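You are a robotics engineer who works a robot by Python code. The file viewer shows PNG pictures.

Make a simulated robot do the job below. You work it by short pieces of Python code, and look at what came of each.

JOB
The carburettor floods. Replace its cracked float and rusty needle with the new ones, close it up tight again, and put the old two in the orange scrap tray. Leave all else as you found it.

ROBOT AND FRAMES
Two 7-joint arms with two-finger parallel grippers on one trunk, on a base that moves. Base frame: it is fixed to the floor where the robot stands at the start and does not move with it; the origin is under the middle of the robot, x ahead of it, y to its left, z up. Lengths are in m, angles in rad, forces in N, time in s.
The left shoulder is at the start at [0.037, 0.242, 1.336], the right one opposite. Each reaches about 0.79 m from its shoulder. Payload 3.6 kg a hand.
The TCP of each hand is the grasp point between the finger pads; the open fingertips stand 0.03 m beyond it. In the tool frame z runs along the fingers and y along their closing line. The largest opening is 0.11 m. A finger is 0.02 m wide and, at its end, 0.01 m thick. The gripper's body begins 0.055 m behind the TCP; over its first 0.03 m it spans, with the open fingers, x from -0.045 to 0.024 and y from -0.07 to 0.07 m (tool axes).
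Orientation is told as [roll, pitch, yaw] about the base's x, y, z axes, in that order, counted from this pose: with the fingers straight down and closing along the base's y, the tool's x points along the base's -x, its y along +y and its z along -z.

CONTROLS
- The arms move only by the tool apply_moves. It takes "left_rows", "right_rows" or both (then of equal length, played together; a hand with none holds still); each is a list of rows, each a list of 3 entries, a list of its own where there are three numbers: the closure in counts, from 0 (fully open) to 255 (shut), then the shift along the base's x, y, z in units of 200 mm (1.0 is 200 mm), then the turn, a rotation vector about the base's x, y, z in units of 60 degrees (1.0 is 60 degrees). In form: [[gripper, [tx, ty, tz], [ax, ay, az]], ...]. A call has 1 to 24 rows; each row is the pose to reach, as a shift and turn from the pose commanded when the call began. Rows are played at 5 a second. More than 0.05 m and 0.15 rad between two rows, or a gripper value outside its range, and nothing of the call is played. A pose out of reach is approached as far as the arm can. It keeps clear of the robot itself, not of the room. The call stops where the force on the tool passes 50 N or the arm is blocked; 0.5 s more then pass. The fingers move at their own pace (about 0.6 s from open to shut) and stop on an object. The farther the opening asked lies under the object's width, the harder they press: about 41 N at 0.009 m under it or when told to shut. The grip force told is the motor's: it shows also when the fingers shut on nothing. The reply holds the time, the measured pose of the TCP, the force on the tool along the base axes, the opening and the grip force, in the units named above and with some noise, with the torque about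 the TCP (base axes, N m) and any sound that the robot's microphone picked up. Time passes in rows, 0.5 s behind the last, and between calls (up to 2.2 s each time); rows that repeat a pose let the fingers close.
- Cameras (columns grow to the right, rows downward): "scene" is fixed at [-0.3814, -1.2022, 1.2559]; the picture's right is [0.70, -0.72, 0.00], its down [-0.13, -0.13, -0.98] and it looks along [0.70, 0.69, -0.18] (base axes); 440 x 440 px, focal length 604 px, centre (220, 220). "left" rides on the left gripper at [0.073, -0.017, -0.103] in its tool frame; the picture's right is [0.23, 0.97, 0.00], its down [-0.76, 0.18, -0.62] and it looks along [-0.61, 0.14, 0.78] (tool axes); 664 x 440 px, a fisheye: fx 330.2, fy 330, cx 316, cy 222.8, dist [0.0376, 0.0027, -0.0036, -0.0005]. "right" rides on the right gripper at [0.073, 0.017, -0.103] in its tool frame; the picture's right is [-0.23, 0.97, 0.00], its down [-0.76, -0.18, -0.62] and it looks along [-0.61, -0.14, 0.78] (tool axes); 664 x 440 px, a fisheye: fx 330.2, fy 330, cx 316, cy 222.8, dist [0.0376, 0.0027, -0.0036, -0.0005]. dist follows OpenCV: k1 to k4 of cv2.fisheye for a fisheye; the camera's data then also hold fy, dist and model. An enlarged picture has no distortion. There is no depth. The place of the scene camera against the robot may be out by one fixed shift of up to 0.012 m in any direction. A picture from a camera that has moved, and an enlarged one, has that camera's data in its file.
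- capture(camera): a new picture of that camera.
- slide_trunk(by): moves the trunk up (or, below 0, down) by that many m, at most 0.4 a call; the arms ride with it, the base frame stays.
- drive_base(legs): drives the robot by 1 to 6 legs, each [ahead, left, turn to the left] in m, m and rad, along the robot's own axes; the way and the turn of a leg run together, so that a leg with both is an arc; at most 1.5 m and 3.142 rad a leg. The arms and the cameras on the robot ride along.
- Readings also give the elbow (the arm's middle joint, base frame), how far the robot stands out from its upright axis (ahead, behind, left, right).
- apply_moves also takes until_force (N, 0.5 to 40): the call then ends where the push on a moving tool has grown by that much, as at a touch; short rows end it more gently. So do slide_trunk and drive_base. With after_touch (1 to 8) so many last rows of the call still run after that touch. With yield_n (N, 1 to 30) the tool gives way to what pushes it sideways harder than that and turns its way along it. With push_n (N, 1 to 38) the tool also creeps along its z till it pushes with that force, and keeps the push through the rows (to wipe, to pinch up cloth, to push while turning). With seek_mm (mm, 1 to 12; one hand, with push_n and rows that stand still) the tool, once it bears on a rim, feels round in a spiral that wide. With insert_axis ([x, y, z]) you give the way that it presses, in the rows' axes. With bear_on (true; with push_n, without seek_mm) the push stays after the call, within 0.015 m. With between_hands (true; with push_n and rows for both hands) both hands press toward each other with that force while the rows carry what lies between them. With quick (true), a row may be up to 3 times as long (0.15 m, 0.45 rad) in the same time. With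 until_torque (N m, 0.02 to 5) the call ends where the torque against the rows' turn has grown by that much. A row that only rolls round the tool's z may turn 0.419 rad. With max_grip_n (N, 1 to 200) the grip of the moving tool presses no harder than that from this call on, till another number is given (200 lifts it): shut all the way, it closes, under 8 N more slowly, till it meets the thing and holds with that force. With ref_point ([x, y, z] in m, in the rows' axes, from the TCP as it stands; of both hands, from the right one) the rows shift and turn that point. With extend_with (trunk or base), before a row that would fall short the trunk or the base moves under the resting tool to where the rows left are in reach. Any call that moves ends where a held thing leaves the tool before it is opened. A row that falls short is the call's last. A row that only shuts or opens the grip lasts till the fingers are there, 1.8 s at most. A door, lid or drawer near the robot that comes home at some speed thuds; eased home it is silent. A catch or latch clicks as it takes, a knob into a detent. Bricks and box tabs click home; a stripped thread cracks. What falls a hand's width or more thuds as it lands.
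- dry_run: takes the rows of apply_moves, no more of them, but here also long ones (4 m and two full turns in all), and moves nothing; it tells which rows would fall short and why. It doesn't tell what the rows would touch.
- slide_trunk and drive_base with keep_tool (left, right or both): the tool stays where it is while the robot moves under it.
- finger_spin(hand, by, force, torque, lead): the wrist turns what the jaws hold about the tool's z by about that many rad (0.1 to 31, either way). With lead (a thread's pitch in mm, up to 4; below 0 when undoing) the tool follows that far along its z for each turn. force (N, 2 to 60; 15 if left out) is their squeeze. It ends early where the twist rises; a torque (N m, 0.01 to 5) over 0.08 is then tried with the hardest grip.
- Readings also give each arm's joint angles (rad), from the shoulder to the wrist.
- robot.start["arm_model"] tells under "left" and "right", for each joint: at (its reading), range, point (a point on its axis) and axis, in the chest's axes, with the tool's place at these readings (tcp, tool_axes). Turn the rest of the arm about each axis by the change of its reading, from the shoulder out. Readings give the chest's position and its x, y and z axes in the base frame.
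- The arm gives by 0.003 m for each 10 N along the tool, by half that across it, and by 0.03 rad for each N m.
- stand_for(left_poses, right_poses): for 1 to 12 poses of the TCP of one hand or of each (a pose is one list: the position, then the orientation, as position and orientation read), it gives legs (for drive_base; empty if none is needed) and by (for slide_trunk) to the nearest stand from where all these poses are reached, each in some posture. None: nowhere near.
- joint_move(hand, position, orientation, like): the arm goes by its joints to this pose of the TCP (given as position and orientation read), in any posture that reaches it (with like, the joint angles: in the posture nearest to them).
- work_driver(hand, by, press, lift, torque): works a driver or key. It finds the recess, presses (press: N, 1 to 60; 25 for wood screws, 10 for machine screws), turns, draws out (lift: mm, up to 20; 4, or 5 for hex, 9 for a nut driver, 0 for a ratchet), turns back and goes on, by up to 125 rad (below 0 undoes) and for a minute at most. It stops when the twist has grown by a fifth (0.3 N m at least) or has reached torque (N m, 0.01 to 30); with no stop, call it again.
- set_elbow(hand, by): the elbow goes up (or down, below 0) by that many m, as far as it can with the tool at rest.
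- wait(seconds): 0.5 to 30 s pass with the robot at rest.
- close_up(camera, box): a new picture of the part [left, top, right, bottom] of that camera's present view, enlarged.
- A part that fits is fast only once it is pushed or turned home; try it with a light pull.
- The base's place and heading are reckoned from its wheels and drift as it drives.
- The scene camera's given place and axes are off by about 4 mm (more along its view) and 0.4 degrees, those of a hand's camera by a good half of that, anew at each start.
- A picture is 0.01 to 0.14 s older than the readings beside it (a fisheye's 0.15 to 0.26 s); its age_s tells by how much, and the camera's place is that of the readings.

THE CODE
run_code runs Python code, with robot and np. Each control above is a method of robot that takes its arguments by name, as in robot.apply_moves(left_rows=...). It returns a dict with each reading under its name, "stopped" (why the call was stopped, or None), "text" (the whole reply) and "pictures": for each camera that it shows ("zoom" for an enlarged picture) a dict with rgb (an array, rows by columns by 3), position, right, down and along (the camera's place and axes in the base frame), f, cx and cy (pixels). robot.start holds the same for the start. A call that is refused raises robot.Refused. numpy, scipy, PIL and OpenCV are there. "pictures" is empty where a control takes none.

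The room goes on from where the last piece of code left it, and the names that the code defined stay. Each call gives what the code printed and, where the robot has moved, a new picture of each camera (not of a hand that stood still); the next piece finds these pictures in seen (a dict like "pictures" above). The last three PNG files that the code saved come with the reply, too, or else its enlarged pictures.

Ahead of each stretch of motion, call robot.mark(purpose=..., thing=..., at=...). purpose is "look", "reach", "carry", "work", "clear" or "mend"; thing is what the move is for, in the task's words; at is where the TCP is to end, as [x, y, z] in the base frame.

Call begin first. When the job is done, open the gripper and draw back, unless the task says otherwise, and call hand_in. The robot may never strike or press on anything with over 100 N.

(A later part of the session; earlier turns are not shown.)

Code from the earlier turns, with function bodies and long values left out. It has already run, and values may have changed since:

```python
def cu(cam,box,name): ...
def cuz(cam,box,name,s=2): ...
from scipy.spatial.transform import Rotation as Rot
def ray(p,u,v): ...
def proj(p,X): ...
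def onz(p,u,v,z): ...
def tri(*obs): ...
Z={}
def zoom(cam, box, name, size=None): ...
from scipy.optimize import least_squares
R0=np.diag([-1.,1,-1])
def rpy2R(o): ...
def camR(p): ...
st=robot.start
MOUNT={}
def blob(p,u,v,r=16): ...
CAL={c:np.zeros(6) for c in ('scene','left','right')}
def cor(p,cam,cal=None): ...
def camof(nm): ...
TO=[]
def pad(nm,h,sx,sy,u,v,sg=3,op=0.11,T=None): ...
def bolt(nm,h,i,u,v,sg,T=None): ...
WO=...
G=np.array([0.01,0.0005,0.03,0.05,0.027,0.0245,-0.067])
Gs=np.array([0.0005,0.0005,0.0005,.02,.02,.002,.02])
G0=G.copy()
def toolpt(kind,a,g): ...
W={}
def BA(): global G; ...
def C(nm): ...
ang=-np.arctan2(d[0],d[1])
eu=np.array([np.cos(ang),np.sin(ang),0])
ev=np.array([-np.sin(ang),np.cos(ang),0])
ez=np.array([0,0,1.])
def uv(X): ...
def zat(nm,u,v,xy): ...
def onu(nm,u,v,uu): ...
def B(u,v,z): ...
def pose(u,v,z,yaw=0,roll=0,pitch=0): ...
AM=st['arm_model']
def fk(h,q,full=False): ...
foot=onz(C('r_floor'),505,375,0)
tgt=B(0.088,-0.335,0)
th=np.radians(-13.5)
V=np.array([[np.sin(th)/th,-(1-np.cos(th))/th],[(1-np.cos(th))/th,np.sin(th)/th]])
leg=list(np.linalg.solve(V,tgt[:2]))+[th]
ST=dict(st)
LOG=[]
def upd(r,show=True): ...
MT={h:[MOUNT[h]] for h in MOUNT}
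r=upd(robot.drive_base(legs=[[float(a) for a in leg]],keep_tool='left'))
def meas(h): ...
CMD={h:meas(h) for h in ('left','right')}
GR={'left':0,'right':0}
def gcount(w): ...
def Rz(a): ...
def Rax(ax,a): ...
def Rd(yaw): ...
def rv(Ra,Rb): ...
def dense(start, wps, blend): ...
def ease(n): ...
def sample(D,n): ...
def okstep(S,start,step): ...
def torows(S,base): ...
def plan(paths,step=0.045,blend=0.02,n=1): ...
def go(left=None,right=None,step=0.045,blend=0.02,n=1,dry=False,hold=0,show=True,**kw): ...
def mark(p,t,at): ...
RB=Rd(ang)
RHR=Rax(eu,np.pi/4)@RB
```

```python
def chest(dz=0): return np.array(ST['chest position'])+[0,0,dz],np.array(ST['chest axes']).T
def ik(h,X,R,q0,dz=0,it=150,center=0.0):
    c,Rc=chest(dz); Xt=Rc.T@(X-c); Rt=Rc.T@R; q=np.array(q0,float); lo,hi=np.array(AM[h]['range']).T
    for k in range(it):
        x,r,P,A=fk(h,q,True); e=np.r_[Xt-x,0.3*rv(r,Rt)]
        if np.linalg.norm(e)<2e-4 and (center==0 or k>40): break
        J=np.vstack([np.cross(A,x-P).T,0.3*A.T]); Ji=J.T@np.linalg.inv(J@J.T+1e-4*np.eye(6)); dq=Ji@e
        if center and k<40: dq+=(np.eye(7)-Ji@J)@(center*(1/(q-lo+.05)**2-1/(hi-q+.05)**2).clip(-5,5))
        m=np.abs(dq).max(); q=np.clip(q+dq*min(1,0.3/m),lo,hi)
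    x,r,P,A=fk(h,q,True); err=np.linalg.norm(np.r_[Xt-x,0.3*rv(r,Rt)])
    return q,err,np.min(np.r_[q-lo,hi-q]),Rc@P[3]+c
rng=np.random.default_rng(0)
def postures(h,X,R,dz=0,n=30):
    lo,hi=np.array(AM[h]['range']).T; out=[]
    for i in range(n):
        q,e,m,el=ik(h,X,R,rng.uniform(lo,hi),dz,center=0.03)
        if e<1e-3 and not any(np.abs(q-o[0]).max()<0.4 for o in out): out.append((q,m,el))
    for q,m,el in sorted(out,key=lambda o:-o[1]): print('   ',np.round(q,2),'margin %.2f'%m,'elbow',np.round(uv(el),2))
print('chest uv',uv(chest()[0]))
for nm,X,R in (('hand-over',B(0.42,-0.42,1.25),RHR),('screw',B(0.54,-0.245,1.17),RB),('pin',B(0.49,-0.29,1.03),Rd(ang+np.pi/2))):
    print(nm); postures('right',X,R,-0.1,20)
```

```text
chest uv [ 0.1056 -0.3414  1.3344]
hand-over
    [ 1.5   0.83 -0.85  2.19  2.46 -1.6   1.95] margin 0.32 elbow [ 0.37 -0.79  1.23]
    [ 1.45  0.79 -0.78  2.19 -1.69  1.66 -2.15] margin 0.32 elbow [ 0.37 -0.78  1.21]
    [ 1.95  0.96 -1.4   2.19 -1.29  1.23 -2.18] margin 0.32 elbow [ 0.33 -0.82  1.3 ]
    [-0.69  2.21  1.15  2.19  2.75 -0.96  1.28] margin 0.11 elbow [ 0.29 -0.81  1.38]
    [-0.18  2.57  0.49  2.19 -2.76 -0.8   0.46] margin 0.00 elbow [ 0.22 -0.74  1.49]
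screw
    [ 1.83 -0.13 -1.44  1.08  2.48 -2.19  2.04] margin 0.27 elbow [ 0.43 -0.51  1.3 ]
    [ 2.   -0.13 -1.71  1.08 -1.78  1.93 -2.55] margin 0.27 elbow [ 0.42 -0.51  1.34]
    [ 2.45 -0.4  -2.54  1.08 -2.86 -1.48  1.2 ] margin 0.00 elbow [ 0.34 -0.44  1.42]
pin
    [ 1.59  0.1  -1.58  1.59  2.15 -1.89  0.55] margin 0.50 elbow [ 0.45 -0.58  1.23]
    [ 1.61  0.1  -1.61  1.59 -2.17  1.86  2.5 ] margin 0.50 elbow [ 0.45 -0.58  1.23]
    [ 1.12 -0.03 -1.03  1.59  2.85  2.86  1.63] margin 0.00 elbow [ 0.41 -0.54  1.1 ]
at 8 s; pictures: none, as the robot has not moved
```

```python
c,Rc=chest()
Xp=B(0.40,-0.53,1.36)
for like in ([1.5,0.83,-0.85,2.19,2.46,-1.6,1.95],[1.45,0.79,-0.78,2.19,-1.69,1.66,-2.15]):
    q,e,m,el=ik('right',Xp,RHR,like,0); print(np.round(q,2),e,m)
    q0=np.array(ST['right_joint angles'])
    for s in np.linspace(0,1,7):
        x,R,P,A=fk('right',q0+s*(q-q0),True); print('  ',np.round(uv(Rc@x+c),2),np.round(uv(Rc@R[:,2]),2),np.round(uv(Rc@P[3]+c),2))
RHL=Rax(eu,-np.pi/4)@Rd(ang+np.pi/2); print(np.round(np.array([eu,ev,ez])@RHL,2))
ql=ST['left_joint angles']
for nm,X,R in (('drv',B(0.56,-0.04,0.92),RB),('ho',B(0.42,-0.37,1.21),RHL),('screw+45',B(0.48,-0.24,1.03),Rd(ang+np.pi/4)),('screw-45',B(0.48,-0.29,1.03),Rd(ang-np.pi/4)),('screw135',B(0.54,-0.29,1.03),Rd(ang+3*np.pi/4)),('float',B(0.593,0.231,0.93),RB),('float-90',B(0.593,0.231,0.93),Rd(ang-np.pi/2)),('float+90',B(0.593,0.231,0.93),Rd(ang+np.pi/2)),('tray',B(0.61,-0.415,0.93),RB)):
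    q,e,m,el=ik('left',X,R,ql,-0.1,center=0.03); print(nm,np.round(q,2),'err %.4f margin %.2f'%(e,m),np.round(uv(el),2))
```

```text
[ 1.4   1.2  -0.69  2.21  2.79 -1.72  1.71] 1.135339866050819e-05 0.06805438563158939
   [ 0.25 -0.92  1.16] [-0. -0. -1.] [ 0.43 -0.69  1.3 ]
   [ 0.14 -1.01  1.32] [-0.46 -0.58 -0.68] [ 0.41 -0.73  1.31]
   [ 0.08 -0.97  1.57] [-0.74 -0.66  0.16] [ 0.39 -0.76  1.32]
   [ 0.14 -0.79  1.74] [-0.56 -0.06  0.83] [ 0.36 -0.79  1.32]
   [ 0.28 -0.59  1.73] [-0.07  0.7   0.71] [ 0.34 -0.82  1.33]
   [ 0.39 -0.49  1.56] [ 0.21  0.98 -0.03] [ 0.31 -0.84  1.33]
   [ 0.4  -0.53  1.36] [ 0.    0.71 -0.71] [ 0.27 -0.86  1.33]
[ 1.32  1.17 -0.59  2.21 -1.44  1.77 -2.47] 1.2312251939033177e-05 0.3058938716279984
   [ 0.25 -0.92  1.16] [-0. -0. -1.] [ 0.43 -0.69  1.3 ]
   [ 0.14 -0.91  1.28] [-0.43 -0.02 -0.9 ] [ 0.41 -0.73  1.31]
   [ 0.09 -0.83  1.4 ] [-0.71  0.14 -0.69] [ 0.39 -0.76  1.31]
   [ 0.1  -0.71  1.48] [-0.76  0.43 -0.49] [ 0.36 -0.79  1.31]
   [ 0.18 -0.6   1.51] [-0.58  0.7  -0.42] [ 0.34 -0.82  1.32]
   [ 0.3  -0.53  1.46] [-0.28  0.81 -0.51] [ 0.31 -0.84  1.32]
   [ 0.4  -0.53  1.36] [ 0.    0.71 -0.71] [ 0.28 -0.86  1.32]
[[-0.   -1.   -0.  ]
 [-0.71  0.   -0.71]
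 [ 0.71 -0.   -0.71]]
drv [ 1.23  0.85 -1.41  1.59  1.85 -1.74  1.24] err 0.0000 margin 0.93 [0.32 0.12 1.15]
ho [ 2.26  0.52 -1.89  2.1   2.47 -0.66  3.  ] err 0.0002 margin 0.00 [0.35 0.04 1.4 ]
screw+45 [ 1.89  0.47 -1.93  1.94  2.16 -1.51  2.6 ] err 0.0000 margin 0.40 [0.4  0.03 1.3 ]
screw-45 [ 1.61  0.36 -1.6   1.84  2.15 -1.87  1.26] err 0.0000 margin 0.67 [ 0.42 -0.01  1.23]
screw135 [ 2.35 -0.2  -2.57  1.59  2.86 -0.86  3.  ] err 0.1415 margin 0.00 [ 0.36 -0.17  1.42]
float [ 1.22  0.83 -1.05  0.62  1.8  -1.78  0.25] err 0.0000 margin 0.58 [0.33 0.12 1.16]
float-90 [ 1.22  0.83 -1.07  0.62  1.81 -1.77 -1.32] err 0.0000 margin 0.58 [0.33 0.12 1.16]
float+90 [ 1.22  0.84 -1.08  0.62  1.81 -1.77  1.82] err 0.0000 margin 0.58 [0.33 0.12 1.16]
tray [ 1.3  -0.36 -1.26  0.5   1.63 -1.82  1.37] err 0.0000 margin 0.04 [ 0.39 -0.23  1.15]
at 8 s; pictures: none, as the robot has not moved
```

```python
def Ry(a): return Rot.from_rotvec([0,a,0]).as_matrix()
psi=np.radians(55); al=np.radians(45)
RHL=Rz(ang+psi)@Ry(al)@R0
RHR=Rz(ang+psi)@Ry(al-np.pi/2)@Rz(-np.pi/2)@R0
dd=RHR[:,2]; print(uv(dd),uv(-RHL[:,0]))
PL=B(0.44,-0.37,1.21)
q,e,m,el=ik('left',PL,RHL,ql,-0.1,center=0.03); print(np.round(q,2),'err %.4f margin %.2f'%(e,m),np.round(uv(el),2))
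for back in (0.06,0.16):
    postures('right',PL-back*dd,RHR,-0.1,12); print()
X=B(0.55,-0.035,1.14)
mark('reach','screwdriver',X)
r=go(left=[(X,RB,gcount(0.05))])
```

```text
[ 0.4056  0.5792 -0.7071] [ 0.4056  0.5792 -0.7071]
[ 1.83  0.4  -1.49  1.68  2.84 -1.46  2.58] err 0.0000 margin 0.02 [0.41 0.   1.3 ]
    [-0.29  2.39  0.91  2.43  2.11 -0.61  2.32] margin 0.09 elbow [ 0.23 -0.78  1.46]
    [ 1.63  0.74 -0.89  2.43  2.08 -1.74  2.9 ] margin 0.09 elbow [ 0.38 -0.77  1.25]
    [ 1.68  0.77 -0.95  2.43 -2.09  1.68 -1.29] margin 0.09 elbow [ 0.38 -0.77  1.27]
    [-0.07  2.57  0.66  2.43 -0.88  0.35 -1.42] margin 0.00 elbow [ 0.19 -0.74  1.5 ]

    [-0.06  2.13  0.97  2.38 -1.08  1.01 -1.54] margin 0.14 elbow [ 0.18 -0.83  1.42]
    [-0.28  2.08  1.23  2.38  2.53 -1.13  2.29] margin 0.14 elbow [ 0.21 -0.84  1.4 ]
    [ 1.93  0.97 -0.87  2.38 -1.71  1.7  -1.41] margin 0.14 elbow [ 0.32 -0.82  1.31]
    [ 2.27  1.07 -1.25  2.38  2.46 -1.45  2.58] margin 0.14 elbow [ 0.27 -0.84  1.35]

rows 9 t 9.9 stopped None
["left joints allow a turn about the tool's z of: [4.887, -1.92]"]
  left [0.5219, -0.1789, 1.1409] [0.003, 0.003, -0.271] F [0.1, -0.3, 0.7] T [0.01, 0.01, 0.01] op 0.05 g 0.1 err mm [0.9 0.9 0.9]
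at 10 s; pictures: scene, left
```

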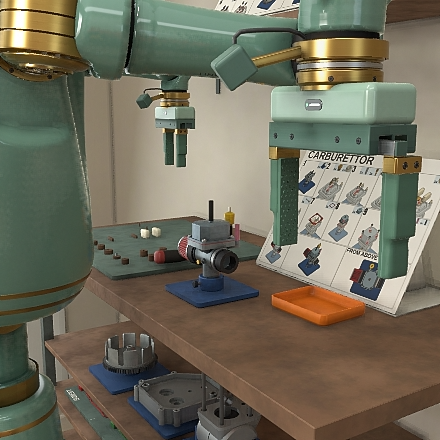

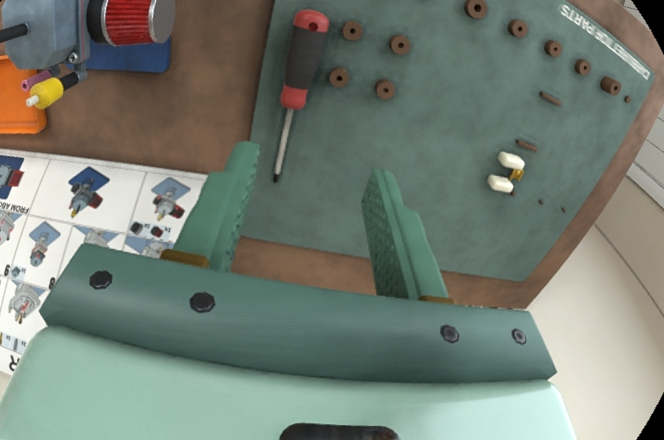

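```python
TCP1={'left':meas('left'),'right':meas('right')}
p=zoom('left',[235,0,425,190],'l1_drv',950)
zoom('left',[465,125,565,225],'l1_float',800)
zoom('left',[0,0,130,130],'l1_carb',900)
Rt=meas('left')[1]; print(Rt.T@(p['position']-meas('left')[0]),Rt.T@camR(p))
```

```text
[ 0.0729 -0.0167 -0.103 ] [[ 0.2281 -0.7618 -0.6063]
 [ 0.9736  0.1795  0.1408]
 [ 0.0016 -0.6224  0.7827]]
at 10 s; pictures: l1_drv.png, l1_float.png, l1_carb.png
```

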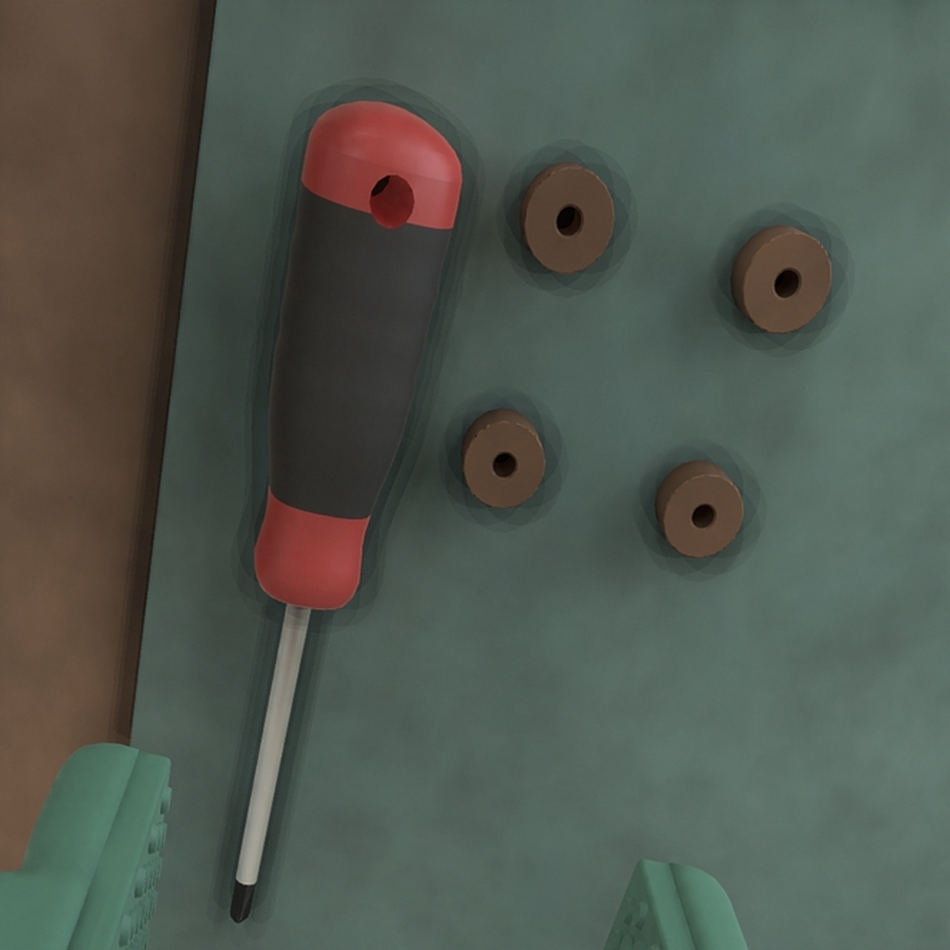

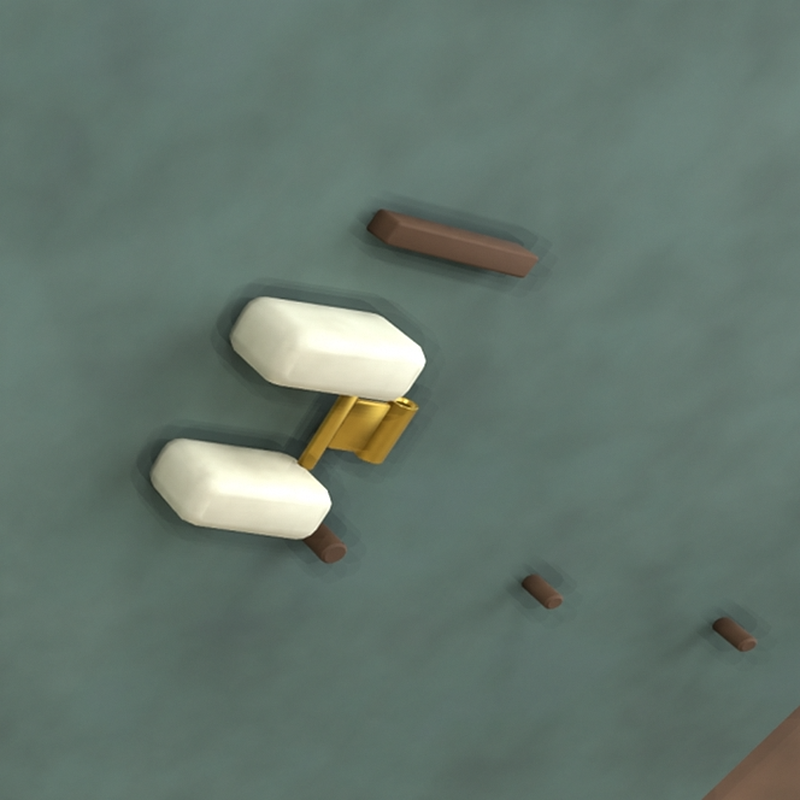

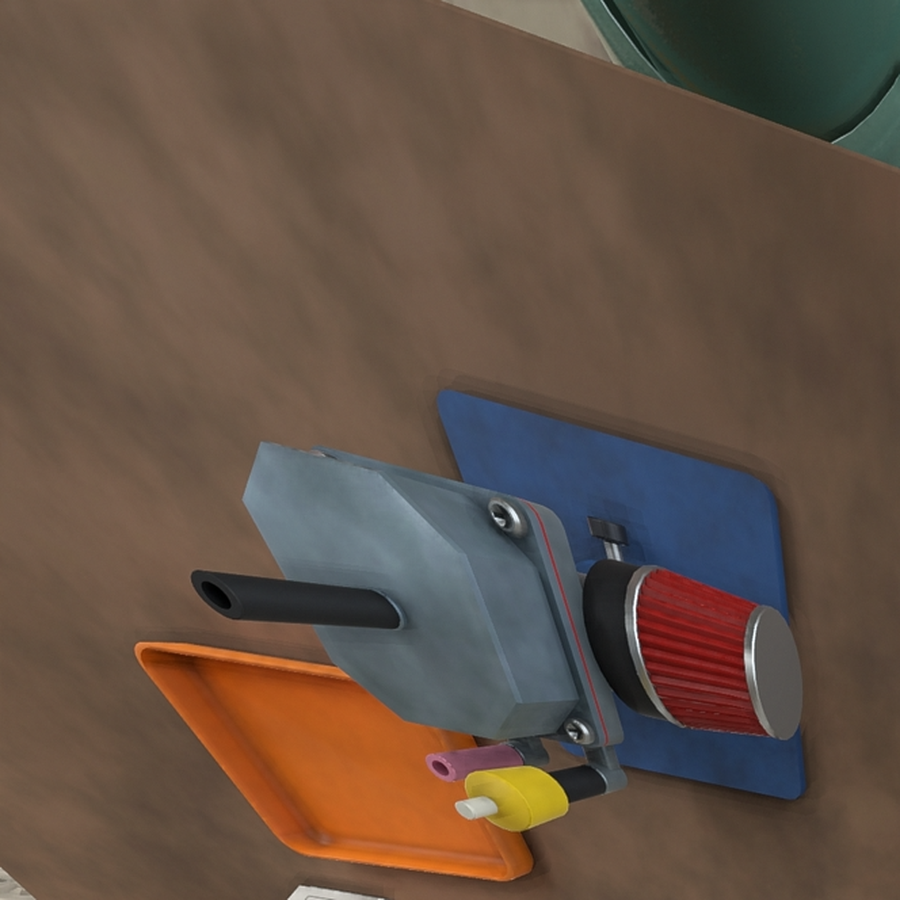

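```python
for h in ('left','right'):
    p=robot.capture(camera=h)['pictures'][h]; print(h,p['position'],p['along'])
    for lg in LOG[-2:]:
        Rt=rpy2R(lg[h+'_orientation']); print('   ',Rt.T@(p['position']-lg[h+'_position']),Rt.T@p['along'],Rt.T@p['right'],lg[h+'_position'])
print(Z['l1_drv']['position'],seen['left']['position'],Z['l1_float']['position'])
print(MT)
```

```text
left [ 0.4474 -0.1759  1.2441] [ 0.6202 -0.0238 -0.7841]
    [-0.1014 -0.15   -0.0789] [-0.6211 -0.0193  0.7835] [-0.0348  0.9993 -0.003 ] [0.3468, -0.0254, 1.1652]
    [ 0.0729 -0.0167 -0.103 ] [-0.6063  0.1407  0.7827] [0.2281 0.9736 0.0016] [0.5219, -0.1789, 1.1409]
right [-0.0646 -0.9181  1.261 ] [ 0.5565 -0.2829 -0.7812]
    [ 0.0712  0.0171 -0.1034] [-0.6077 -0.1416  0.7815] [-0.2275  0.9737 -0.0005] [0.0005, -0.9518, 1.1576]
    [ 0.0711  0.0169 -0.1033] [-0.6077 -0.1416  0.7815] [-0.2275  0.9737 -0.0005] [0.0004, -0.9515, 1.1577]
[ 0.4474 -0.1759  1.2441] [ 0.4474 -0.1759  1.2441] [ 0.4474 -0.1759  1.2441]
{'left': [(array([ 0.0731, -0.0162, -0.1036]), array([[ 0.2257, -0.7618, -0.6072],
       [ 0.9742,  0.1766,  0.1405],
       [ 0.0002, -0.6232,  0.782 ]]))], 'right': [(array([ 0.0716,  0.0183, -0.1012]), array([[-0.2267, -0.7609, -0.608 ],
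       [ 0.974 , -0.1764, -0.1423],
       [ 0.001 , -0.6244,  0.7811]]))]}
at 10 s; pictures: none, as the robot has not moved
```

```python
MG={'left':(np.array([0.073,-0.0166,-0.1032]),None),'right':(np.array([0.0714,0.0175,-0.1027]),None)}
MG['left']=(MG['left'][0],Rot.from_matrix([MOUNT['left'][1],meas('left')[1].T@camR(Z['l1_drv'])]).mean().as_matrix())
MG['right']=(MG['right'][0],MOUNT['right'][1])
def shot(nm): return nm.split('_')[0]
def is0(nm): return shot(nm) in ('l','r')
DR=np.zeros(3); SH={}
def ep(X,dr): return Rz(dr[2])@(X-[0.4,-0.2,0])+[0.4+dr[0],-0.2+dr[1],0]
def corr(nm,cal,dr,sh):
    p=Z[nm]; cam=camof(nm); c=cal[cam]; R=camR(p); o=np.array(p['position'])+R@c[:3]; R2=R@Rot.from_rotvec(c[3:]).as_matrix()
    if is0(nm): o=ep(o,dr); R2=Rz(dr[2])@R2
    if shot(nm) in sh: d=sh[shot(nm)]; o=o+d[:3]; R2=Rot.from_rotvec(d[3:]).as_matrix()@R2
    q={k:p[k] for k in p if k in('f','fy','cx','cy','dist','model')}; q['position']=o; q['right'],q['down'],q['along']=R2.T
    return q
def C(nm): return corr(nm,CAL,DR,SH)
def Ctool(nm,cal=None):
    # the calibrated camera of a hand picture, in that hand's tool frame
    p=Z[nm]; h=camof(nm); c=(cal or CAL)[h]; t,R=MG[h]
    q={k:p[k] for k in p if k in('f','fy','cx','cy','dist','model')}; q['position']=t+R@c[:3]; q['right'],q['down'],q['along']=(R@Rot.from_rotvec(c[3:]).as_matrix()).T
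    return q
def toolof(nm):
    p=Z[nm]; t,R=MG[camof(nm)]; Rt=camR(p)@R.T; return np.array(p['position'])-Rt@t,Rt
EXTRA=[]
def BA(verbose=True):
    global G,DR
    names=list(WO)
    for n in names:
        if n not in W: W[n]=tri(*[(C(a),u,v) for a,u,v in WO[n]])[0]
    shots=sorted({shot(a) for n in names for a,_,_ in WO[n] if a[0]!='s'})
    x0=np.concatenate([CAL['scene'],CAL['left'],CAL['right'],G,DR]+[SH.get(s,np.zeros(6)) for s in shots]+[W[n] for n in names])
    o1=28+6*len(shots); lab=[]
    def res(x):
        cal={'scene':x[:6],'left':x[6:12],'right':x[12:18]}; g=x[18:25]; dr=x[25:28]; r=[]; lab.clear()
        sh={s:x[28+6*i:34+6*i] for i,s in enumerate(shots)}; Cc={}
        def P(a):
            if a not in Cc: Cc[a]=corr(a,cal,dr,sh)
            return Cc[a]
        for nm,T,kind,a,u,v,sg in TO:
            X=toolpt(kind,a,g)
            if nm[0]!='s': r+=list((proj(Ctool(nm,cal),X)-[u,v])/sg)
            else:
                X=T[0]+T[1]@X
                if shot(nm)=='s': X=ep(X,dr)
                r+=list((proj(P(nm),X)-[u,v])/(sg*1.5))
            lab.extend([(nm,kind,a)]*2)
        Wp={n:x[o1+3*i:o1+3+3*i] for i,n in enumerate(names)}
        for n in names:
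            for a,u,v in WO[n]: r+=list((proj(P(a),Wp[n])-[u,v])/2); lab.extend([(n,a)]*2)
        for f in EXTRA: e=list(f(Wp)); r+=e; lab.extend([('extra',)]*len(e))
        r+=list(x[:3]/0.01)+list(x[3:6]/0.005)+list(x[6:9]/0.002)+list(x[9:12]/0.003)+list(x[12:15]/0.002)+list(x[15:18]/0.003)+list((g-G0)/Gs)+list(dr/0.01)
        for s in shots: r+=list(sh[s][:3]/0.0005)+list(sh[s][3:]/0.001)
        return np.array(r)
    s=least_squares(res,x0,x_scale=0.001,loss='soft_l1',max_nfev=25); x=s.x
    CAL['scene'],CAL['left'],CAL['right']=x[:6],x[6:12],x[12:18]; G=x[18:25]; DR=x[25:28]
    for i,k in enumerate(shots): SH[k]=x[28+6*i:34+6*i]
    for i,n in enumerate(names): W[n]=x[o1+3*i:o1+3+3*i]
    if verbose:
        print('rms %.2f'%np.sqrt(np.mean(s.fun**2)),[(lab[i],round(s.fun[i],1)) for i in range(len(lab)) if abs(s.fun[i])>2]); print(CAL,G,DR); print({k:np.round(v*1000,1) for k,v in SH.items()})
    return s
def obs(nm,**k):
    for n,q in k.items(): WO.setdefault(n,[]).append((nm,*q))
obs('l1_drv',sh_a=(569,220),sh_b=(787,283),sh_d=(505,465),sh_c=(704,516))
obs('l1_carb',scrFL=(503,514),ytop=(463,809),pink=(440,767),hose=(215,593),scrBL=(576,731)); obs('s_carb',hose=(423,65)); obs('l_carb',scrBL=(238,709))
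pad('l1_drv','left',1,-1,171,758,3,0.05); pad('l1_drv','left',1,1,640,859,3,0.05)
EXTRA.append(lambda w:[(w['sh_a'][2]-w[k][2])/0.0001 for k in ('sh_b','sh_c','sh_d')]+[(w['scrFL'][2]-w['scrBL'][2])/0.0002])
s=BA()
for n in W: print(n,uv(W[n]))
```

```text
rms 0.36 []
{'scene': array([ 0.0013,  0.0092, -0.0072, -0.0043, -0.0008,  0.002 ]), 'left': array([ 0.0012, -0.0024,  0.0018,  0.001 , -0.0007, -0.0012]), 'right': array([ 0.0004, -0.0015, -0.001 ,  0.0005, -0.002 ,  0.0015])} [ 0.0099  0.001   0.0298  0.046   0.0253  0.0234 -0.0646] [ 0.     -0.0023 -0.004 ]
{'l': array([-0. , -0. ,  0.3, -0.8,  0. ,  0.6]), 'l1': array([ 0. ,  0. , -0.1,  0.1,  0.1,  0. ]), 'r': array([ 0.1, -0.1,  0. , -0. , -0.3, -0.3])}
pinholder [ 0.4347 -0.0024  0.9013]
needle [0.435  0.0529 0.9036]
h3 [0.4351 0.1078 0.8993]
h4 [0.4354 0.163  0.9001]
h6 [0.436  0.2732 0.8989]
sh_a [ 0.4996 -0.0077  0.9033]
sh_b [0.5    0.0424 0.9033]
sh_c [0.5501 0.0422 0.9033]
sh_d [ 0.5498 -0.0079  0.9033]
scrFL [ 0.4796 -0.2412  0.9968]
ytop [ 0.5642 -0.249   1.046 ]
pink [ 0.5625 -0.2807  1.016 ]
hose [ 0.5119 -0.2668  1.0654]
scrBL [ 0.542  -0.2391  0.9968]
at 10 s; pictures: none, as the robot has not moved
```

```python
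c=C('l1_drv')
def edges(c,a,b,z):
    A,Bq=onz(c,*a,z),onz(c,*b,z); return uv((A+Bq)/2),np.linalg.norm(A-Bq)
for a,b in (((303,165),(459,205)),((301,187),(453,229)),((285,280),(433,315)),((273,365),(413,398)),((270,488),(368,518)),((255,552),(361,580)),((285,615),(309,621)),((236,880),(256,885))):
    print(edges(c,a,b,0.905))
print('butt',uv(onz(c,382,101,0.907)),'tip',uv(onz(c,239,922,0.905)),uv(onz(c,239,922,0.895)))
s=C('s_drv')
def onv(c,u,v,vv):
    o,d=ray(c,u,v); return o+d*(vv-o@ev)/(d@ev)
for q in ((385,415),(390,571),(550,406),(550,556),(660,530),(283,490)): print(q,uv(onv(s,*q,-0.047)))
print(np.linalg.norm(onz(c,521,215,0.9033)-onz(c,613,225,0.9033)))
```

```text
(array([ 0.5025, -0.0483,  0.905 ]), np.float64(0.033461139443862704))
(array([ 0.5067, -0.0482,  0.905 ]), np.float64(0.03300756645664687))
(array([ 0.5237, -0.0485,  0.905 ]), np.float64(0.03307637288560618))
(array([ 0.5408, -0.0487,  0.905 ]), np.float64(0.03238009596507359))
(array([ 0.5678, -0.0491,  0.905 ]), np.float64(0.024210157043825717))
(array([ 0.5829, -0.0489,  0.905 ]), np.float64(0.02670766212158049))
(array([ 0.5961, -0.0494,  0.905 ]), np.float64(0.006175816896081732))
(array([ 0.6744, -0.0501,  0.905 ]), np.float64(0.00587519782551822))
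butt [ 0.4885 -0.0513  0.907 ] tip [ 0.688  -0.0501  0.905 ] [ 0.6942 -0.0501  0.895 ]
(385, 415) [ 0.5091 -0.047   0.9209]
(390, 571) [ 0.5095 -0.047   0.8896]
(550, 406) [ 0.5447 -0.047   0.9182]
(550, 556) [ 0.5441 -0.047   0.8879]
(660, 530) [ 0.5685 -0.047   0.8899]
(283, 490) [ 0.4873 -0.047   0.9087]
0.019928282231281888
at 10 s; pictures: none, as the robot has not moved
```

```python
res_=[]
qr0=[1.68,0.77,-0.95,2.2,-2.0,1.68,-1.29]; ql=ST['left_joint angles']
for psd in (45,60):
  for ald in (35,45):
    for P_ in ((0.46,-0.33,1.19),(0.50,-0.30,1.20),(0.46,-0.28,1.19),(0.42,-0.28,1.17)):
        a,b=np.radians(psd),np.radians(ald)
        RL=Rz(ang+a)@Ry(b)@R0; RR=Rz(ang+a)@Ry(b-np.pi/2)@Rz(-np.pi/2)@R0; d=RR[:,2]; P=B(*P_)
        l=ik('left',P,RL,ql,-0.1,center=0.03); r1=ik('right',P-0.05*d+0.02*RL[:,2],RR,qr0,-0.1,center=0.03); r2=ik('right',P-0.14*d+0.02*RL[:,2],RR,qr0,-0.1,center=0.03)
        print(psd,ald,P_,'L %.2f %.4f'%(l[2],l[1]),np.round(l[0],1),'R %.2f %.2f'%(r1[2],r2[2]),np.round(r1[0],1))
```

```text
45 35 (0.46, -0.33, 1.19) L 0.00 0.0002 [ 1.8  0.4 -1.5  1.6  2.9 -1.8  2.5] R 0.00 0.00 [ 1.9  0.7 -1.5  2.5 -2.5  1.4 -0.6]
45 35 (0.5, -0.3, 1.2) L 0.00 0.0063 [ 1.6  0.4 -1.2  1.4  2.9 -2.2  2.7] R 0.12 0.00 [ 2.   0.6 -1.6  2.4 -2.5  1.3 -0.6]
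45 35 (0.46, -0.28, 1.19) L 0.00 0.0027 [ 1.7  0.5 -1.3  1.7  2.9 -1.9  2.6] R 0.03 0.00 [ 2.   0.5 -1.6  2.5 -2.6  1.4 -0.5]
45 35 (0.42, -0.28, 1.17) L 0.03 0.0000 [ 1.8  0.6 -1.6  1.9  2.8 -1.6  2.5] R 0.00 0.00 [ 2.1  0.4 -1.7  2.5 -2.7  1.5 -0.3]
45 45 (0.46, -0.33, 1.19) L 0.00 0.0005 [ 1.6  0.4 -1.2  1.6  2.9 -1.9  2.7] R 0.06 0.01 [ 2.   0.7 -1.4  2.5 -2.2  1.4 -0.8]
45 45 (0.5, -0.3, 1.2) L 0.00 0.0290 [ 1.5  0.3 -1.   1.4  2.9 -2.3  2.8] R 0.25 0.17 [ 2.   0.6 -1.5  2.3 -2.2  1.4 -0.9]
45 45 (0.46, -0.28, 1.19) L 0.00 0.0196 [ 1.5  0.5 -1.1  1.6  2.9 -2.1  2.8] R 0.16 0.08 [ 2.1  0.5 -1.5  2.4 -2.3  1.4 -0.7]
45 45 (0.42, -0.28, 1.17) L 0.00 0.0011 [ 1.6  0.6 -1.3  1.8  2.9 -1.8  2.6] R 0.03 0.00 [ 2.1  0.4 -1.6  2.5 -2.3  1.4 -0.5]
60 35 (0.46, -0.33, 1.19) L 0.09 0.0000 [ 1.9  0.5 -1.6  1.7  2.8 -1.4  2.6] R 0.02 0.00 [ 1.6  0.9 -1.2  2.5 -2.3  1.2 -1.1]
60 35 (0.5, -0.3, 1.2) L 0.03 0.0000 [ 1.9  0.5 -1.6  1.6  2.8 -1.6  2.6] R 0.20 0.10 [ 1.7  0.7 -1.3  2.3 -2.2  1.1 -1.2]
60 35 (0.46, -0.28, 1.19) L 0.06 0.0000 [ 1.9  0.6 -1.6  1.8  2.8 -1.5  2.6] R 0.09 0.00 [ 1.8  0.7 -1.4  2.4 -2.4  1.2 -0.9]
60 35 (0.42, -0.28, 1.17) L 0.14 0.0000 [ 2.   0.7 -1.7  2.   2.7 -1.4  2.6] R 0.00 0.00 [ 1.8  0.6 -1.5  2.5 -2.5  1.2 -0.8]
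60 45 (0.46, -0.33, 1.19) L 0.08 0.0000 [ 1.8  0.5 -1.5  1.7  2.8 -1.4  2.6] R 0.13 0.11 [ 1.8  0.8 -1.3  2.4 -2.1  1.3 -1.2]
60 45 (0.5, -0.3, 1.2) L 0.00 0.0002 [ 1.7  0.5 -1.4  1.6  2.9 -1.6  2.6] R 0.32 0.27 [ 1.8  0.7 -1.4  2.2 -2.   1.3 -1.3]
60 45 (0.46, -0.28, 1.19) L 0.03 0.0000 [ 1.8  0.7 -1.5  1.8  2.8 -1.5  2.5] R 0.21 0.15 [ 1.9  0.6 -1.4  2.3 -2.1  1.3 -1.1]
60 45 (0.42, -0.28, 1.17) L 0.11 0.0000 [ 1.8  0.7 -1.5  2.   2.8 -1.4  2.6] R 0.06 0.00 [ 1.9  0.6 -1.4  2.4 -2.2  1.3 -0.9]
at 10 s; pictures: none, as the robot has not moved
```

```python
out=[]
for psd in (65,80):
  for ald in (20,32,45):
    for P_ in ((0.50,-0.30,1.18),(0.52,-0.25,1.19),(0.47,-0.22,1.17),(0.52,-0.18,1.15)):
        a,b=np.radians(psd),np.radians(ald)
        RL=Rz(ang+a)@Ry(b)@R0; RR=Rz(ang+a)@Ry(b-np.pi/2)@Rz(-np.pi/2)@R0; d=RR[:,2]; P=B(*P_)
        l=ik('left',P,RL,[1.9,0.5,-1.7,1.7,2.5,-1.4,2.5],-0.1,center=0.03); r1=ik('right',P-0.05*d+0.02*RL[:,2],RR,qr0,-0.1,center=0.03); r2=ik('right',P-0.14*d+0.02*RL[:,2],RR,qr0,-0.1,center=0.03)
        out.append((min(l[2],r1[2],r2[2]),psd,ald,P_,np.round(l[0],1),np.round(r1[0],1)))
for o in sorted(out,key=lambda o:-o[0])[:8]: print(o)
```

```text
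(np.float64(0.25230798308618496), 80, 45, (0.5, -0.3, 1.18), array([ 1.8,  0.7, -1.5,  1.8,  2.6, -1.2,  2.7]), array([ 1.6,  0.7, -1.3,  2. , -1.8,  1.2, -1.9]))
(np.float64(0.239179732070113), 80, 32, (0.52, -0.18, 1.15), array([ 1.9,  0.8, -1.7,  1.8,  2.6, -1.5,  2.7]), array([ 1.5,  0.4, -1.4,  1.9, -1.9,  0.8, -1.6]))
(np.float64(0.21358968438763482), 80, 45, (0.47, -0.22, 1.17), array([ 1.8,  0.9, -1.6,  2. ,  2.6, -1.3,  2.6]), array([ 1.7,  0.5, -1.4,  2. , -1.9,  1.1, -1.6]))
(np.float64(0.2087306800371138), 80, 20, (0.52, -0.18, 1.15), array([ 2. ,  0.8, -1.8,  1.8,  2.6, -1.6,  2.8]), array([ 1.4,  0.5, -1.4,  1.9, -2. ,  0.6, -1.6]))
(np.float64(0.20452826332588359), 80, 32, (0.52, -0.25, 1.19), array([ 1.9,  0.7, -1.6,  1.7,  2.6, -1.5,  2.8]), array([ 1.5,  0.6, -1.3,  2. , -1.8,  1. , -1.8]))
(np.float64(0.1908255253781621), 80, 32, (0.47, -0.22, 1.17), array([ 2. ,  0.8, -1.7,  2. ,  2.6, -1.4,  2.8]), array([ 1.5,  0.6, -1.3,  2.1, -2. ,  0.9, -1.5]))
(np.float64(0.181108164932398), 80, 45, (0.52, -0.18, 1.15), array([ 1.6,  0.9, -1.4,  1.7,  2.7, -1.5,  2.6]), array([ 1.7,  0.3, -1.5,  1.8, -1.8,  1.1, -1.7]))
(np.float64(0.1770452517250778), 80, 45, (0.52, -0.25, 1.19), array([ 1.8,  0.7, -1.5,  1.7,  2.7, -1.4,  2.7]), array([ 1.7,  0.5, -1.3,  1.9, -1.8,  1.2, -1.9]))
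at 10 s; pictures: none, as the robot has not moved
```

```python
psi=np.radians(80); al=np.radians(45)
RHL=Rz(ang+psi)@Ry(al)@R0
RHR=Rz(ang+psi)@Ry(al-np.pi/2)@Rz(-np.pi/2)@R0
dd=RHR[:,2]; PL=B(0.49,-0.30,1.20)
Xw=PL-0.17*dd+0.02*RHL[:,2]+[0,0,0.1]
def R2rpy(R): return [float(a) for a in Rot.from_matrix(R@R0.T).as_euler('xyz')]
q,e,m,el=ik('right',Xw,RHR,[1.6,0.7,-1.3,2.0,-1.8,1.2,-1.9],0,center=0.03); print(uv(Xw),np.round(q,2),e,m)
mark('reach','screwdriver',Xw)
try:
    r=upd(robot.joint_move(hand='right',position=[float(a) for a in Xw],orientation=R2rpy(RHR),like=[float(a) for a in q])); print(r['text'])
    CMD['right']=(Xw,RHR)
except robot.Refused as ex: print('refused',ex)
```

```text
[ 0.4667 -0.4323  1.4061] [ 1.8   0.86 -1.08  2.   -1.54  1.54 -2.1 ] 9.581219701043753e-08 0.5118752253913188
t 14.1 stopped None
  left [0.5222, -0.1788, 1.1411] [0.001, 0.003, -0.271] F [-0.4, -0.1, -0.7] T [0.0, 0.02, 0.01] op 0.05 g 0.0
  right [0.3363, -0.5408, 1.4046] [0.785, 0.0, -0.445] F [0.8, -0.2, 0.7] T [-0.05, 0.03, -0.02] op 0.1102 g 0.0
time_s: 14.1
left_position: [0.5222, -0.1788, 1.1411]
left_orientation: [0.001, 0.003, -0.271]
left_wrist_force: [-0.4, -0.1, -0.7]
left_wrist_torque: [0.0, 0.02, 0.01]
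left_opening: 0.05
left_grip_force: 0.0
left_joint angles: [1.733, 0.925, -1.744, 1.712, 2.189, -1.792, 1.306]
left_elbow: [0.3448, 0.0487, 1.3542]
right_position: [0.3363, -0.5408, 1.4046]
right_orientation: [0.785, 0.0, -0.445]
right_wrist_force: [0.8, -0.2, 0.7]
right_wrist_torque: [-0.05, 0.03, -0.02]
right_opening: 0.1102
right_grip_force: 0.0
right_joint angles: [1.833, 0.869, -1.115, 2.0, -1.515, 1.515, -2.101]
right_elbow: [0.1238, -0.8615, 1.3924]
trunk travel left (down, up): [-0.448, 0.316]
robot x, y, heading: [-0.0049, -0.3492, -0.234]
stands out: [0.525, 0.304, 0.544, 0.536]
chest position: [0.0093, -0.3564, 1.3352]
chest axes: [[0.9703, -0.2372, -0.0478], [0.2375, 0.9714, -0.0002], [0.0464, -0.0111, 0.9989]]
at 14 s; pictures: scene, right
```

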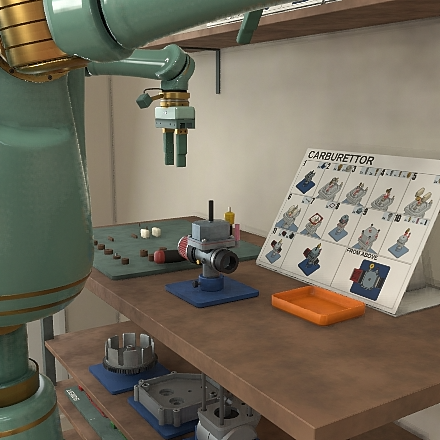

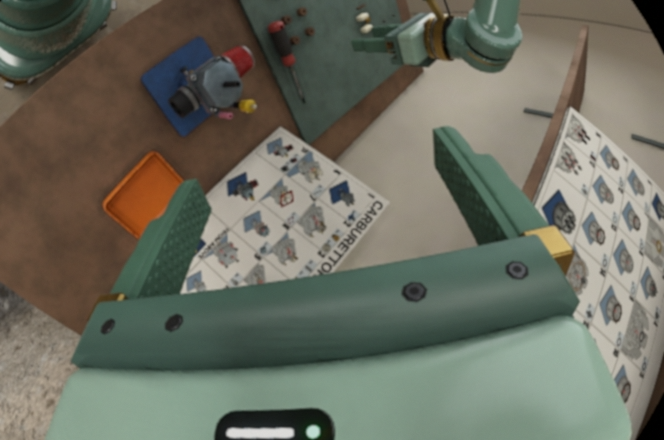

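```python
p=zoom('right',[170,40,270,140],'r2_carb',900)
zoom('right',[235,0,345,110],'r2_drv',900)
Rt=meas('right')[1]; print(Rt.T@(p['position']-meas('right')[0]),Rt.T@camR(p))
```

```text
[ 0.0726  0.0162 -0.1025] [[-0.2279 -0.7622 -0.6059]
 [ 0.9737 -0.1783 -0.1419]
 [ 0.0001 -0.6223  0.7828]]
at 14 s; pictures: r2_carb.png, r2_drv.png
```

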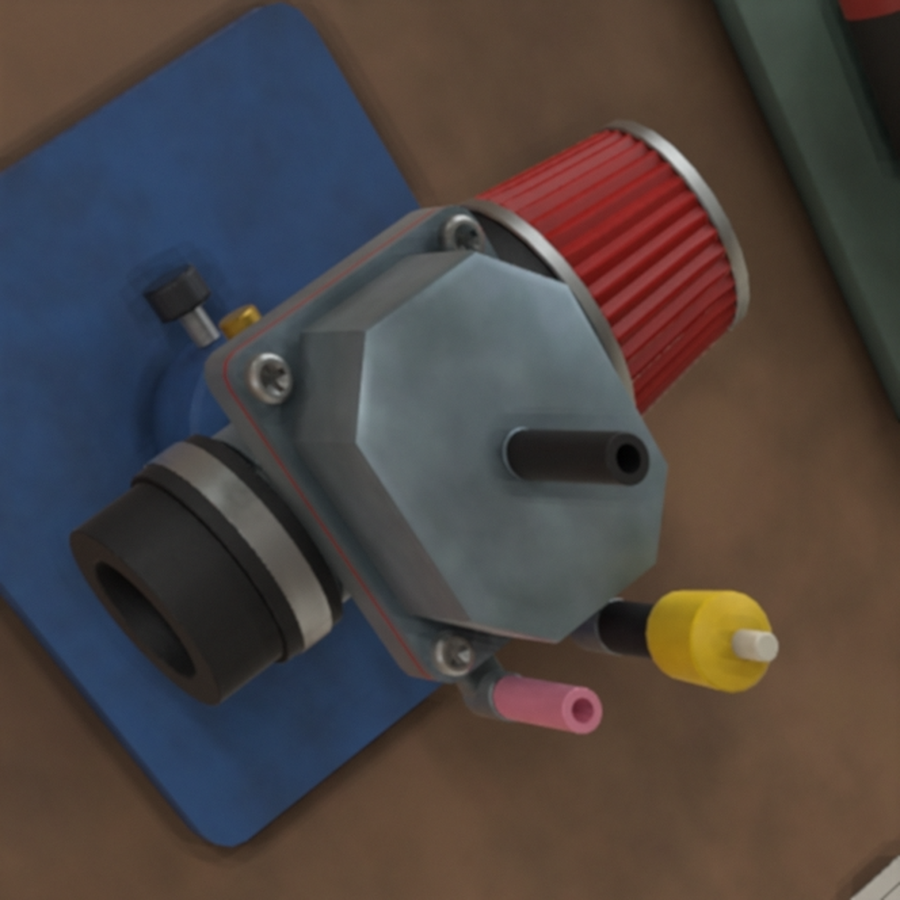

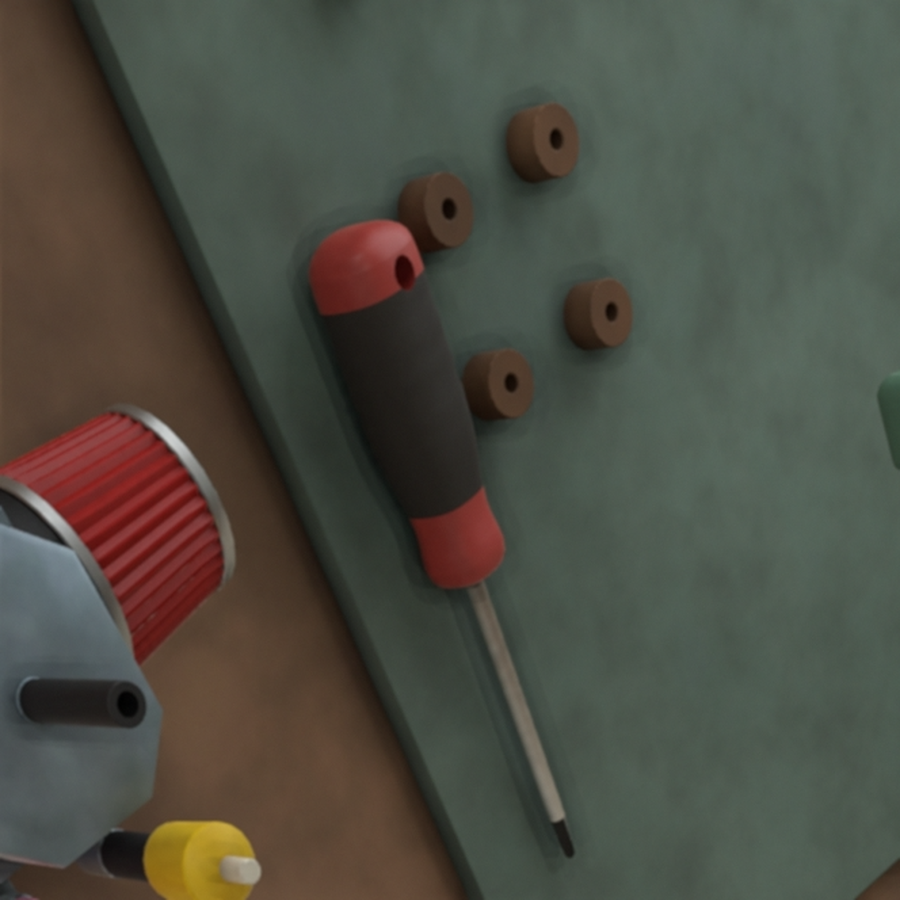

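```python
obs('r2_carb',scrFL=(467,235),scrFR=(273,378),scrBR=(458,654),hose=(628,456),pink=(582,709),ytop=(766,648))
obs('s_carb',scrFR=(343,523),scrBR=(668,479))
obs('r2_drv',sh_a=(449,208),sh_b=(556,138),sh_d=(511,382),sh_c=(611,311),dtip=(571,856),dhole=(405,272))
obs('l1_drv',dtip=(239,922),dhole=(392,201))
EXTRA.append(lambda w:[(w['scrFL'][2]-w[k][2])/0.0002 for k in ('scrFR','scrBR')])
MG['right']=(np.array([0.0718,0.0171,-0.1025]),Rot.from_matrix([MOUNT['right'][1],meas('right')[1].T@camR(Z['r2_drv'])]).mean().as_matrix())
s=BA()
for n in W: print(n,uv(W[n]))
mark('reach','screwdriver',B(0.55,-0.035,1.04))
r=upd(robot.slide_trunk(by=-0.1)); print(r['chest position'],r['chest axes'])
for h in CMD: CMD[h]=(CMD[h][0]+[0,0,-0.1],CMD[h][1]); print(meas(h)[0]-CMD[h][0])
```

```text
rms 0.41 [(('sh_d', 'r_mat'), np.float64(-2.0))]
{'scene': array([-0.0022,  0.0086, -0.0059, -0.0046,  0.0016,  0.0036]), 'left': array([ 0.0012, -0.0021,  0.0016,  0.0017, -0.0012,  0.0001]), 'right': array([ 0.001 , -0.0007, -0.001 ,  0.0016, -0.0028, -0.0005])} [ 0.0099  0.001   0.0297  0.0461  0.0253  0.0232 -0.0648] [ 0.0007 -0.0014 -0.0068]
{'l': array([-0.1, -0.1,  0.3, -1.2,  0.2,  0.8]), 'l1': array([ 0.1,  0.2, -0.1,  0.4, -0.3, -0.7]), 'r': array([ 0.2, -0. ,  0.2,  0.4, -0.7, -0.4]), 'r2': array([-0.1, -0.2, -0.1, -1.3,  0.8,  1.3])}
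pinholder [ 0.435  -0.0016  0.9017]
needle [0.4354 0.0536 0.9039]
h3 [0.4356 0.1085 0.8996]
h4 [0.4361 0.1636 0.9005]
h6 [0.4372 0.2738 0.8993]
sh_a [ 0.4997 -0.0072  0.9036]
sh_b [0.5003 0.0429 0.9036]
sh_c [0.5503 0.0425 0.9036]
sh_d [ 0.5499 -0.0076  0.9036]
scrFL [ 0.4792 -0.2406  0.9972]
ytop [ 0.5639 -0.2489  1.046 ]
pink [ 0.5618 -0.2806  1.016 ]
hose [ 0.5113 -0.2664  1.0655]
scrBL [ 0.5415 -0.2387  0.9971]
scrFR [ 0.4811 -0.2931  0.9972]
scrBR [ 0.5433 -0.2912  0.9971]
dtip [ 0.694  -0.0501  0.8952]
dhole [ 0.5035 -0.0454  0.922 ]
t 15.9 stopped None
  left [0.5192, -0.1788, 1.0406] [0.003, 0.001, -0.271] F [0.0, -0.2, 0.1] T [-0.01, 0.02, 0.03] op 0.05 g 0.0
  right [0.3345, -0.5401, 1.3071] [0.785, -0.002, -0.445] F [-0.1, 0.2, 0.1] T [-0.02, 0.0, -0.04] op 0.1102 g 0.1
[0.0306, -0.3626, 1.2366] [[0.9659, -0.2361, -0.1059], [0.2374, 0.9714, 0.0], [0.1028, -0.0252, 0.9944]]
[-0.0018  0.001   0.0006]
[-0.0007  0.0006  0.001 ]
at 16 s; pictures: scene, right, left
```

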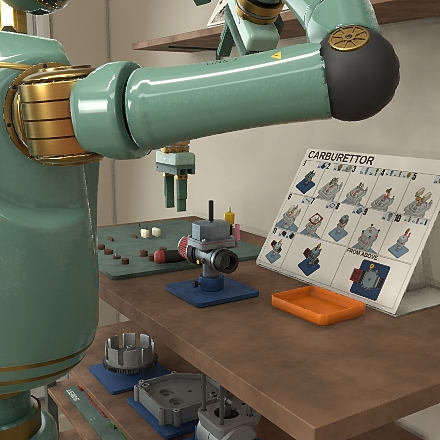

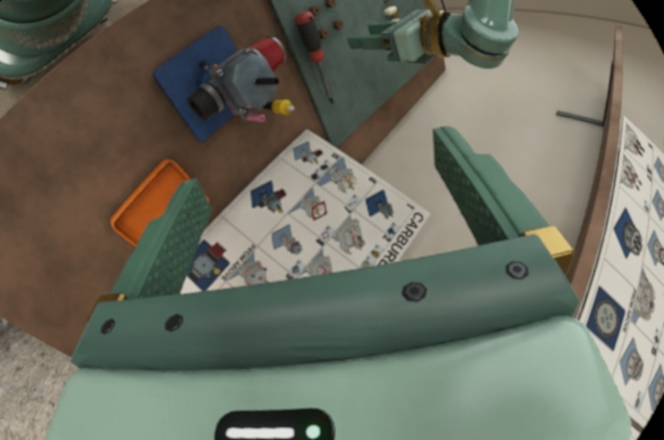

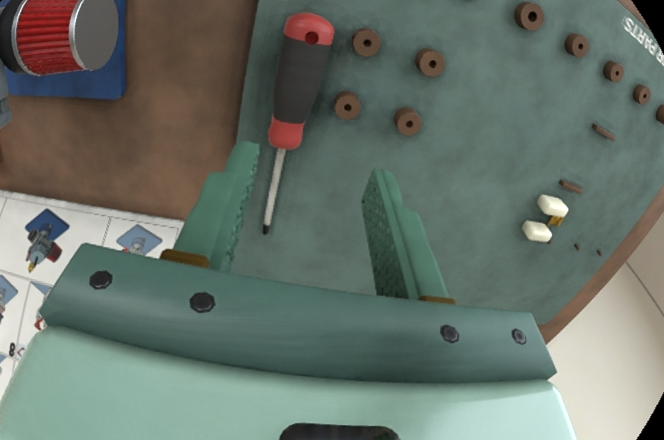

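```python
p=zoom('left',[215,0,455,240],'l3_drv',960)
Rt=meas('left')[1]; print(Rt.T@(p['position']-meas('left')[0]))
for n in ('sh_a','sh_b','sh_c','sh_d','dtip','dhole'): print(n,proj(C('l3_drv'),W[n]))
p=zoom('right',[190,35,300,145],'r3_carb',900)
Rt=meas('right')[1]; print(Rt.T@(p['position']-meas('right')[0]))
for n in ('scrFL','scrFR','scrBR','hose','pink','ytop'): print(n,proj(C('r3_carb'),W[n]))
```

```text
[ 0.0707 -0.0155 -0.1035]
sh_a [581.3438 259.3044]
sh_b [820.3997 327.7652]
sh_c [716.2733 567.2604]
sh_d [504.3916 515.6209]
dtip [230.0482 942.8807]
dhole [381.3418 243.064 ]
[ 0.0713  0.0159 -0.103 ]
scrFL [517.9391 209.3261]
scrFR [317.6636 364.7441]
scrBR [494.8127 662.8677]
hose [717.3127 452.5473]
pink [627.4745 721.5233]
ytop [829.2502 654.4744]
at 16 s; pictures: l3_drv.png, r3_carb.png
```

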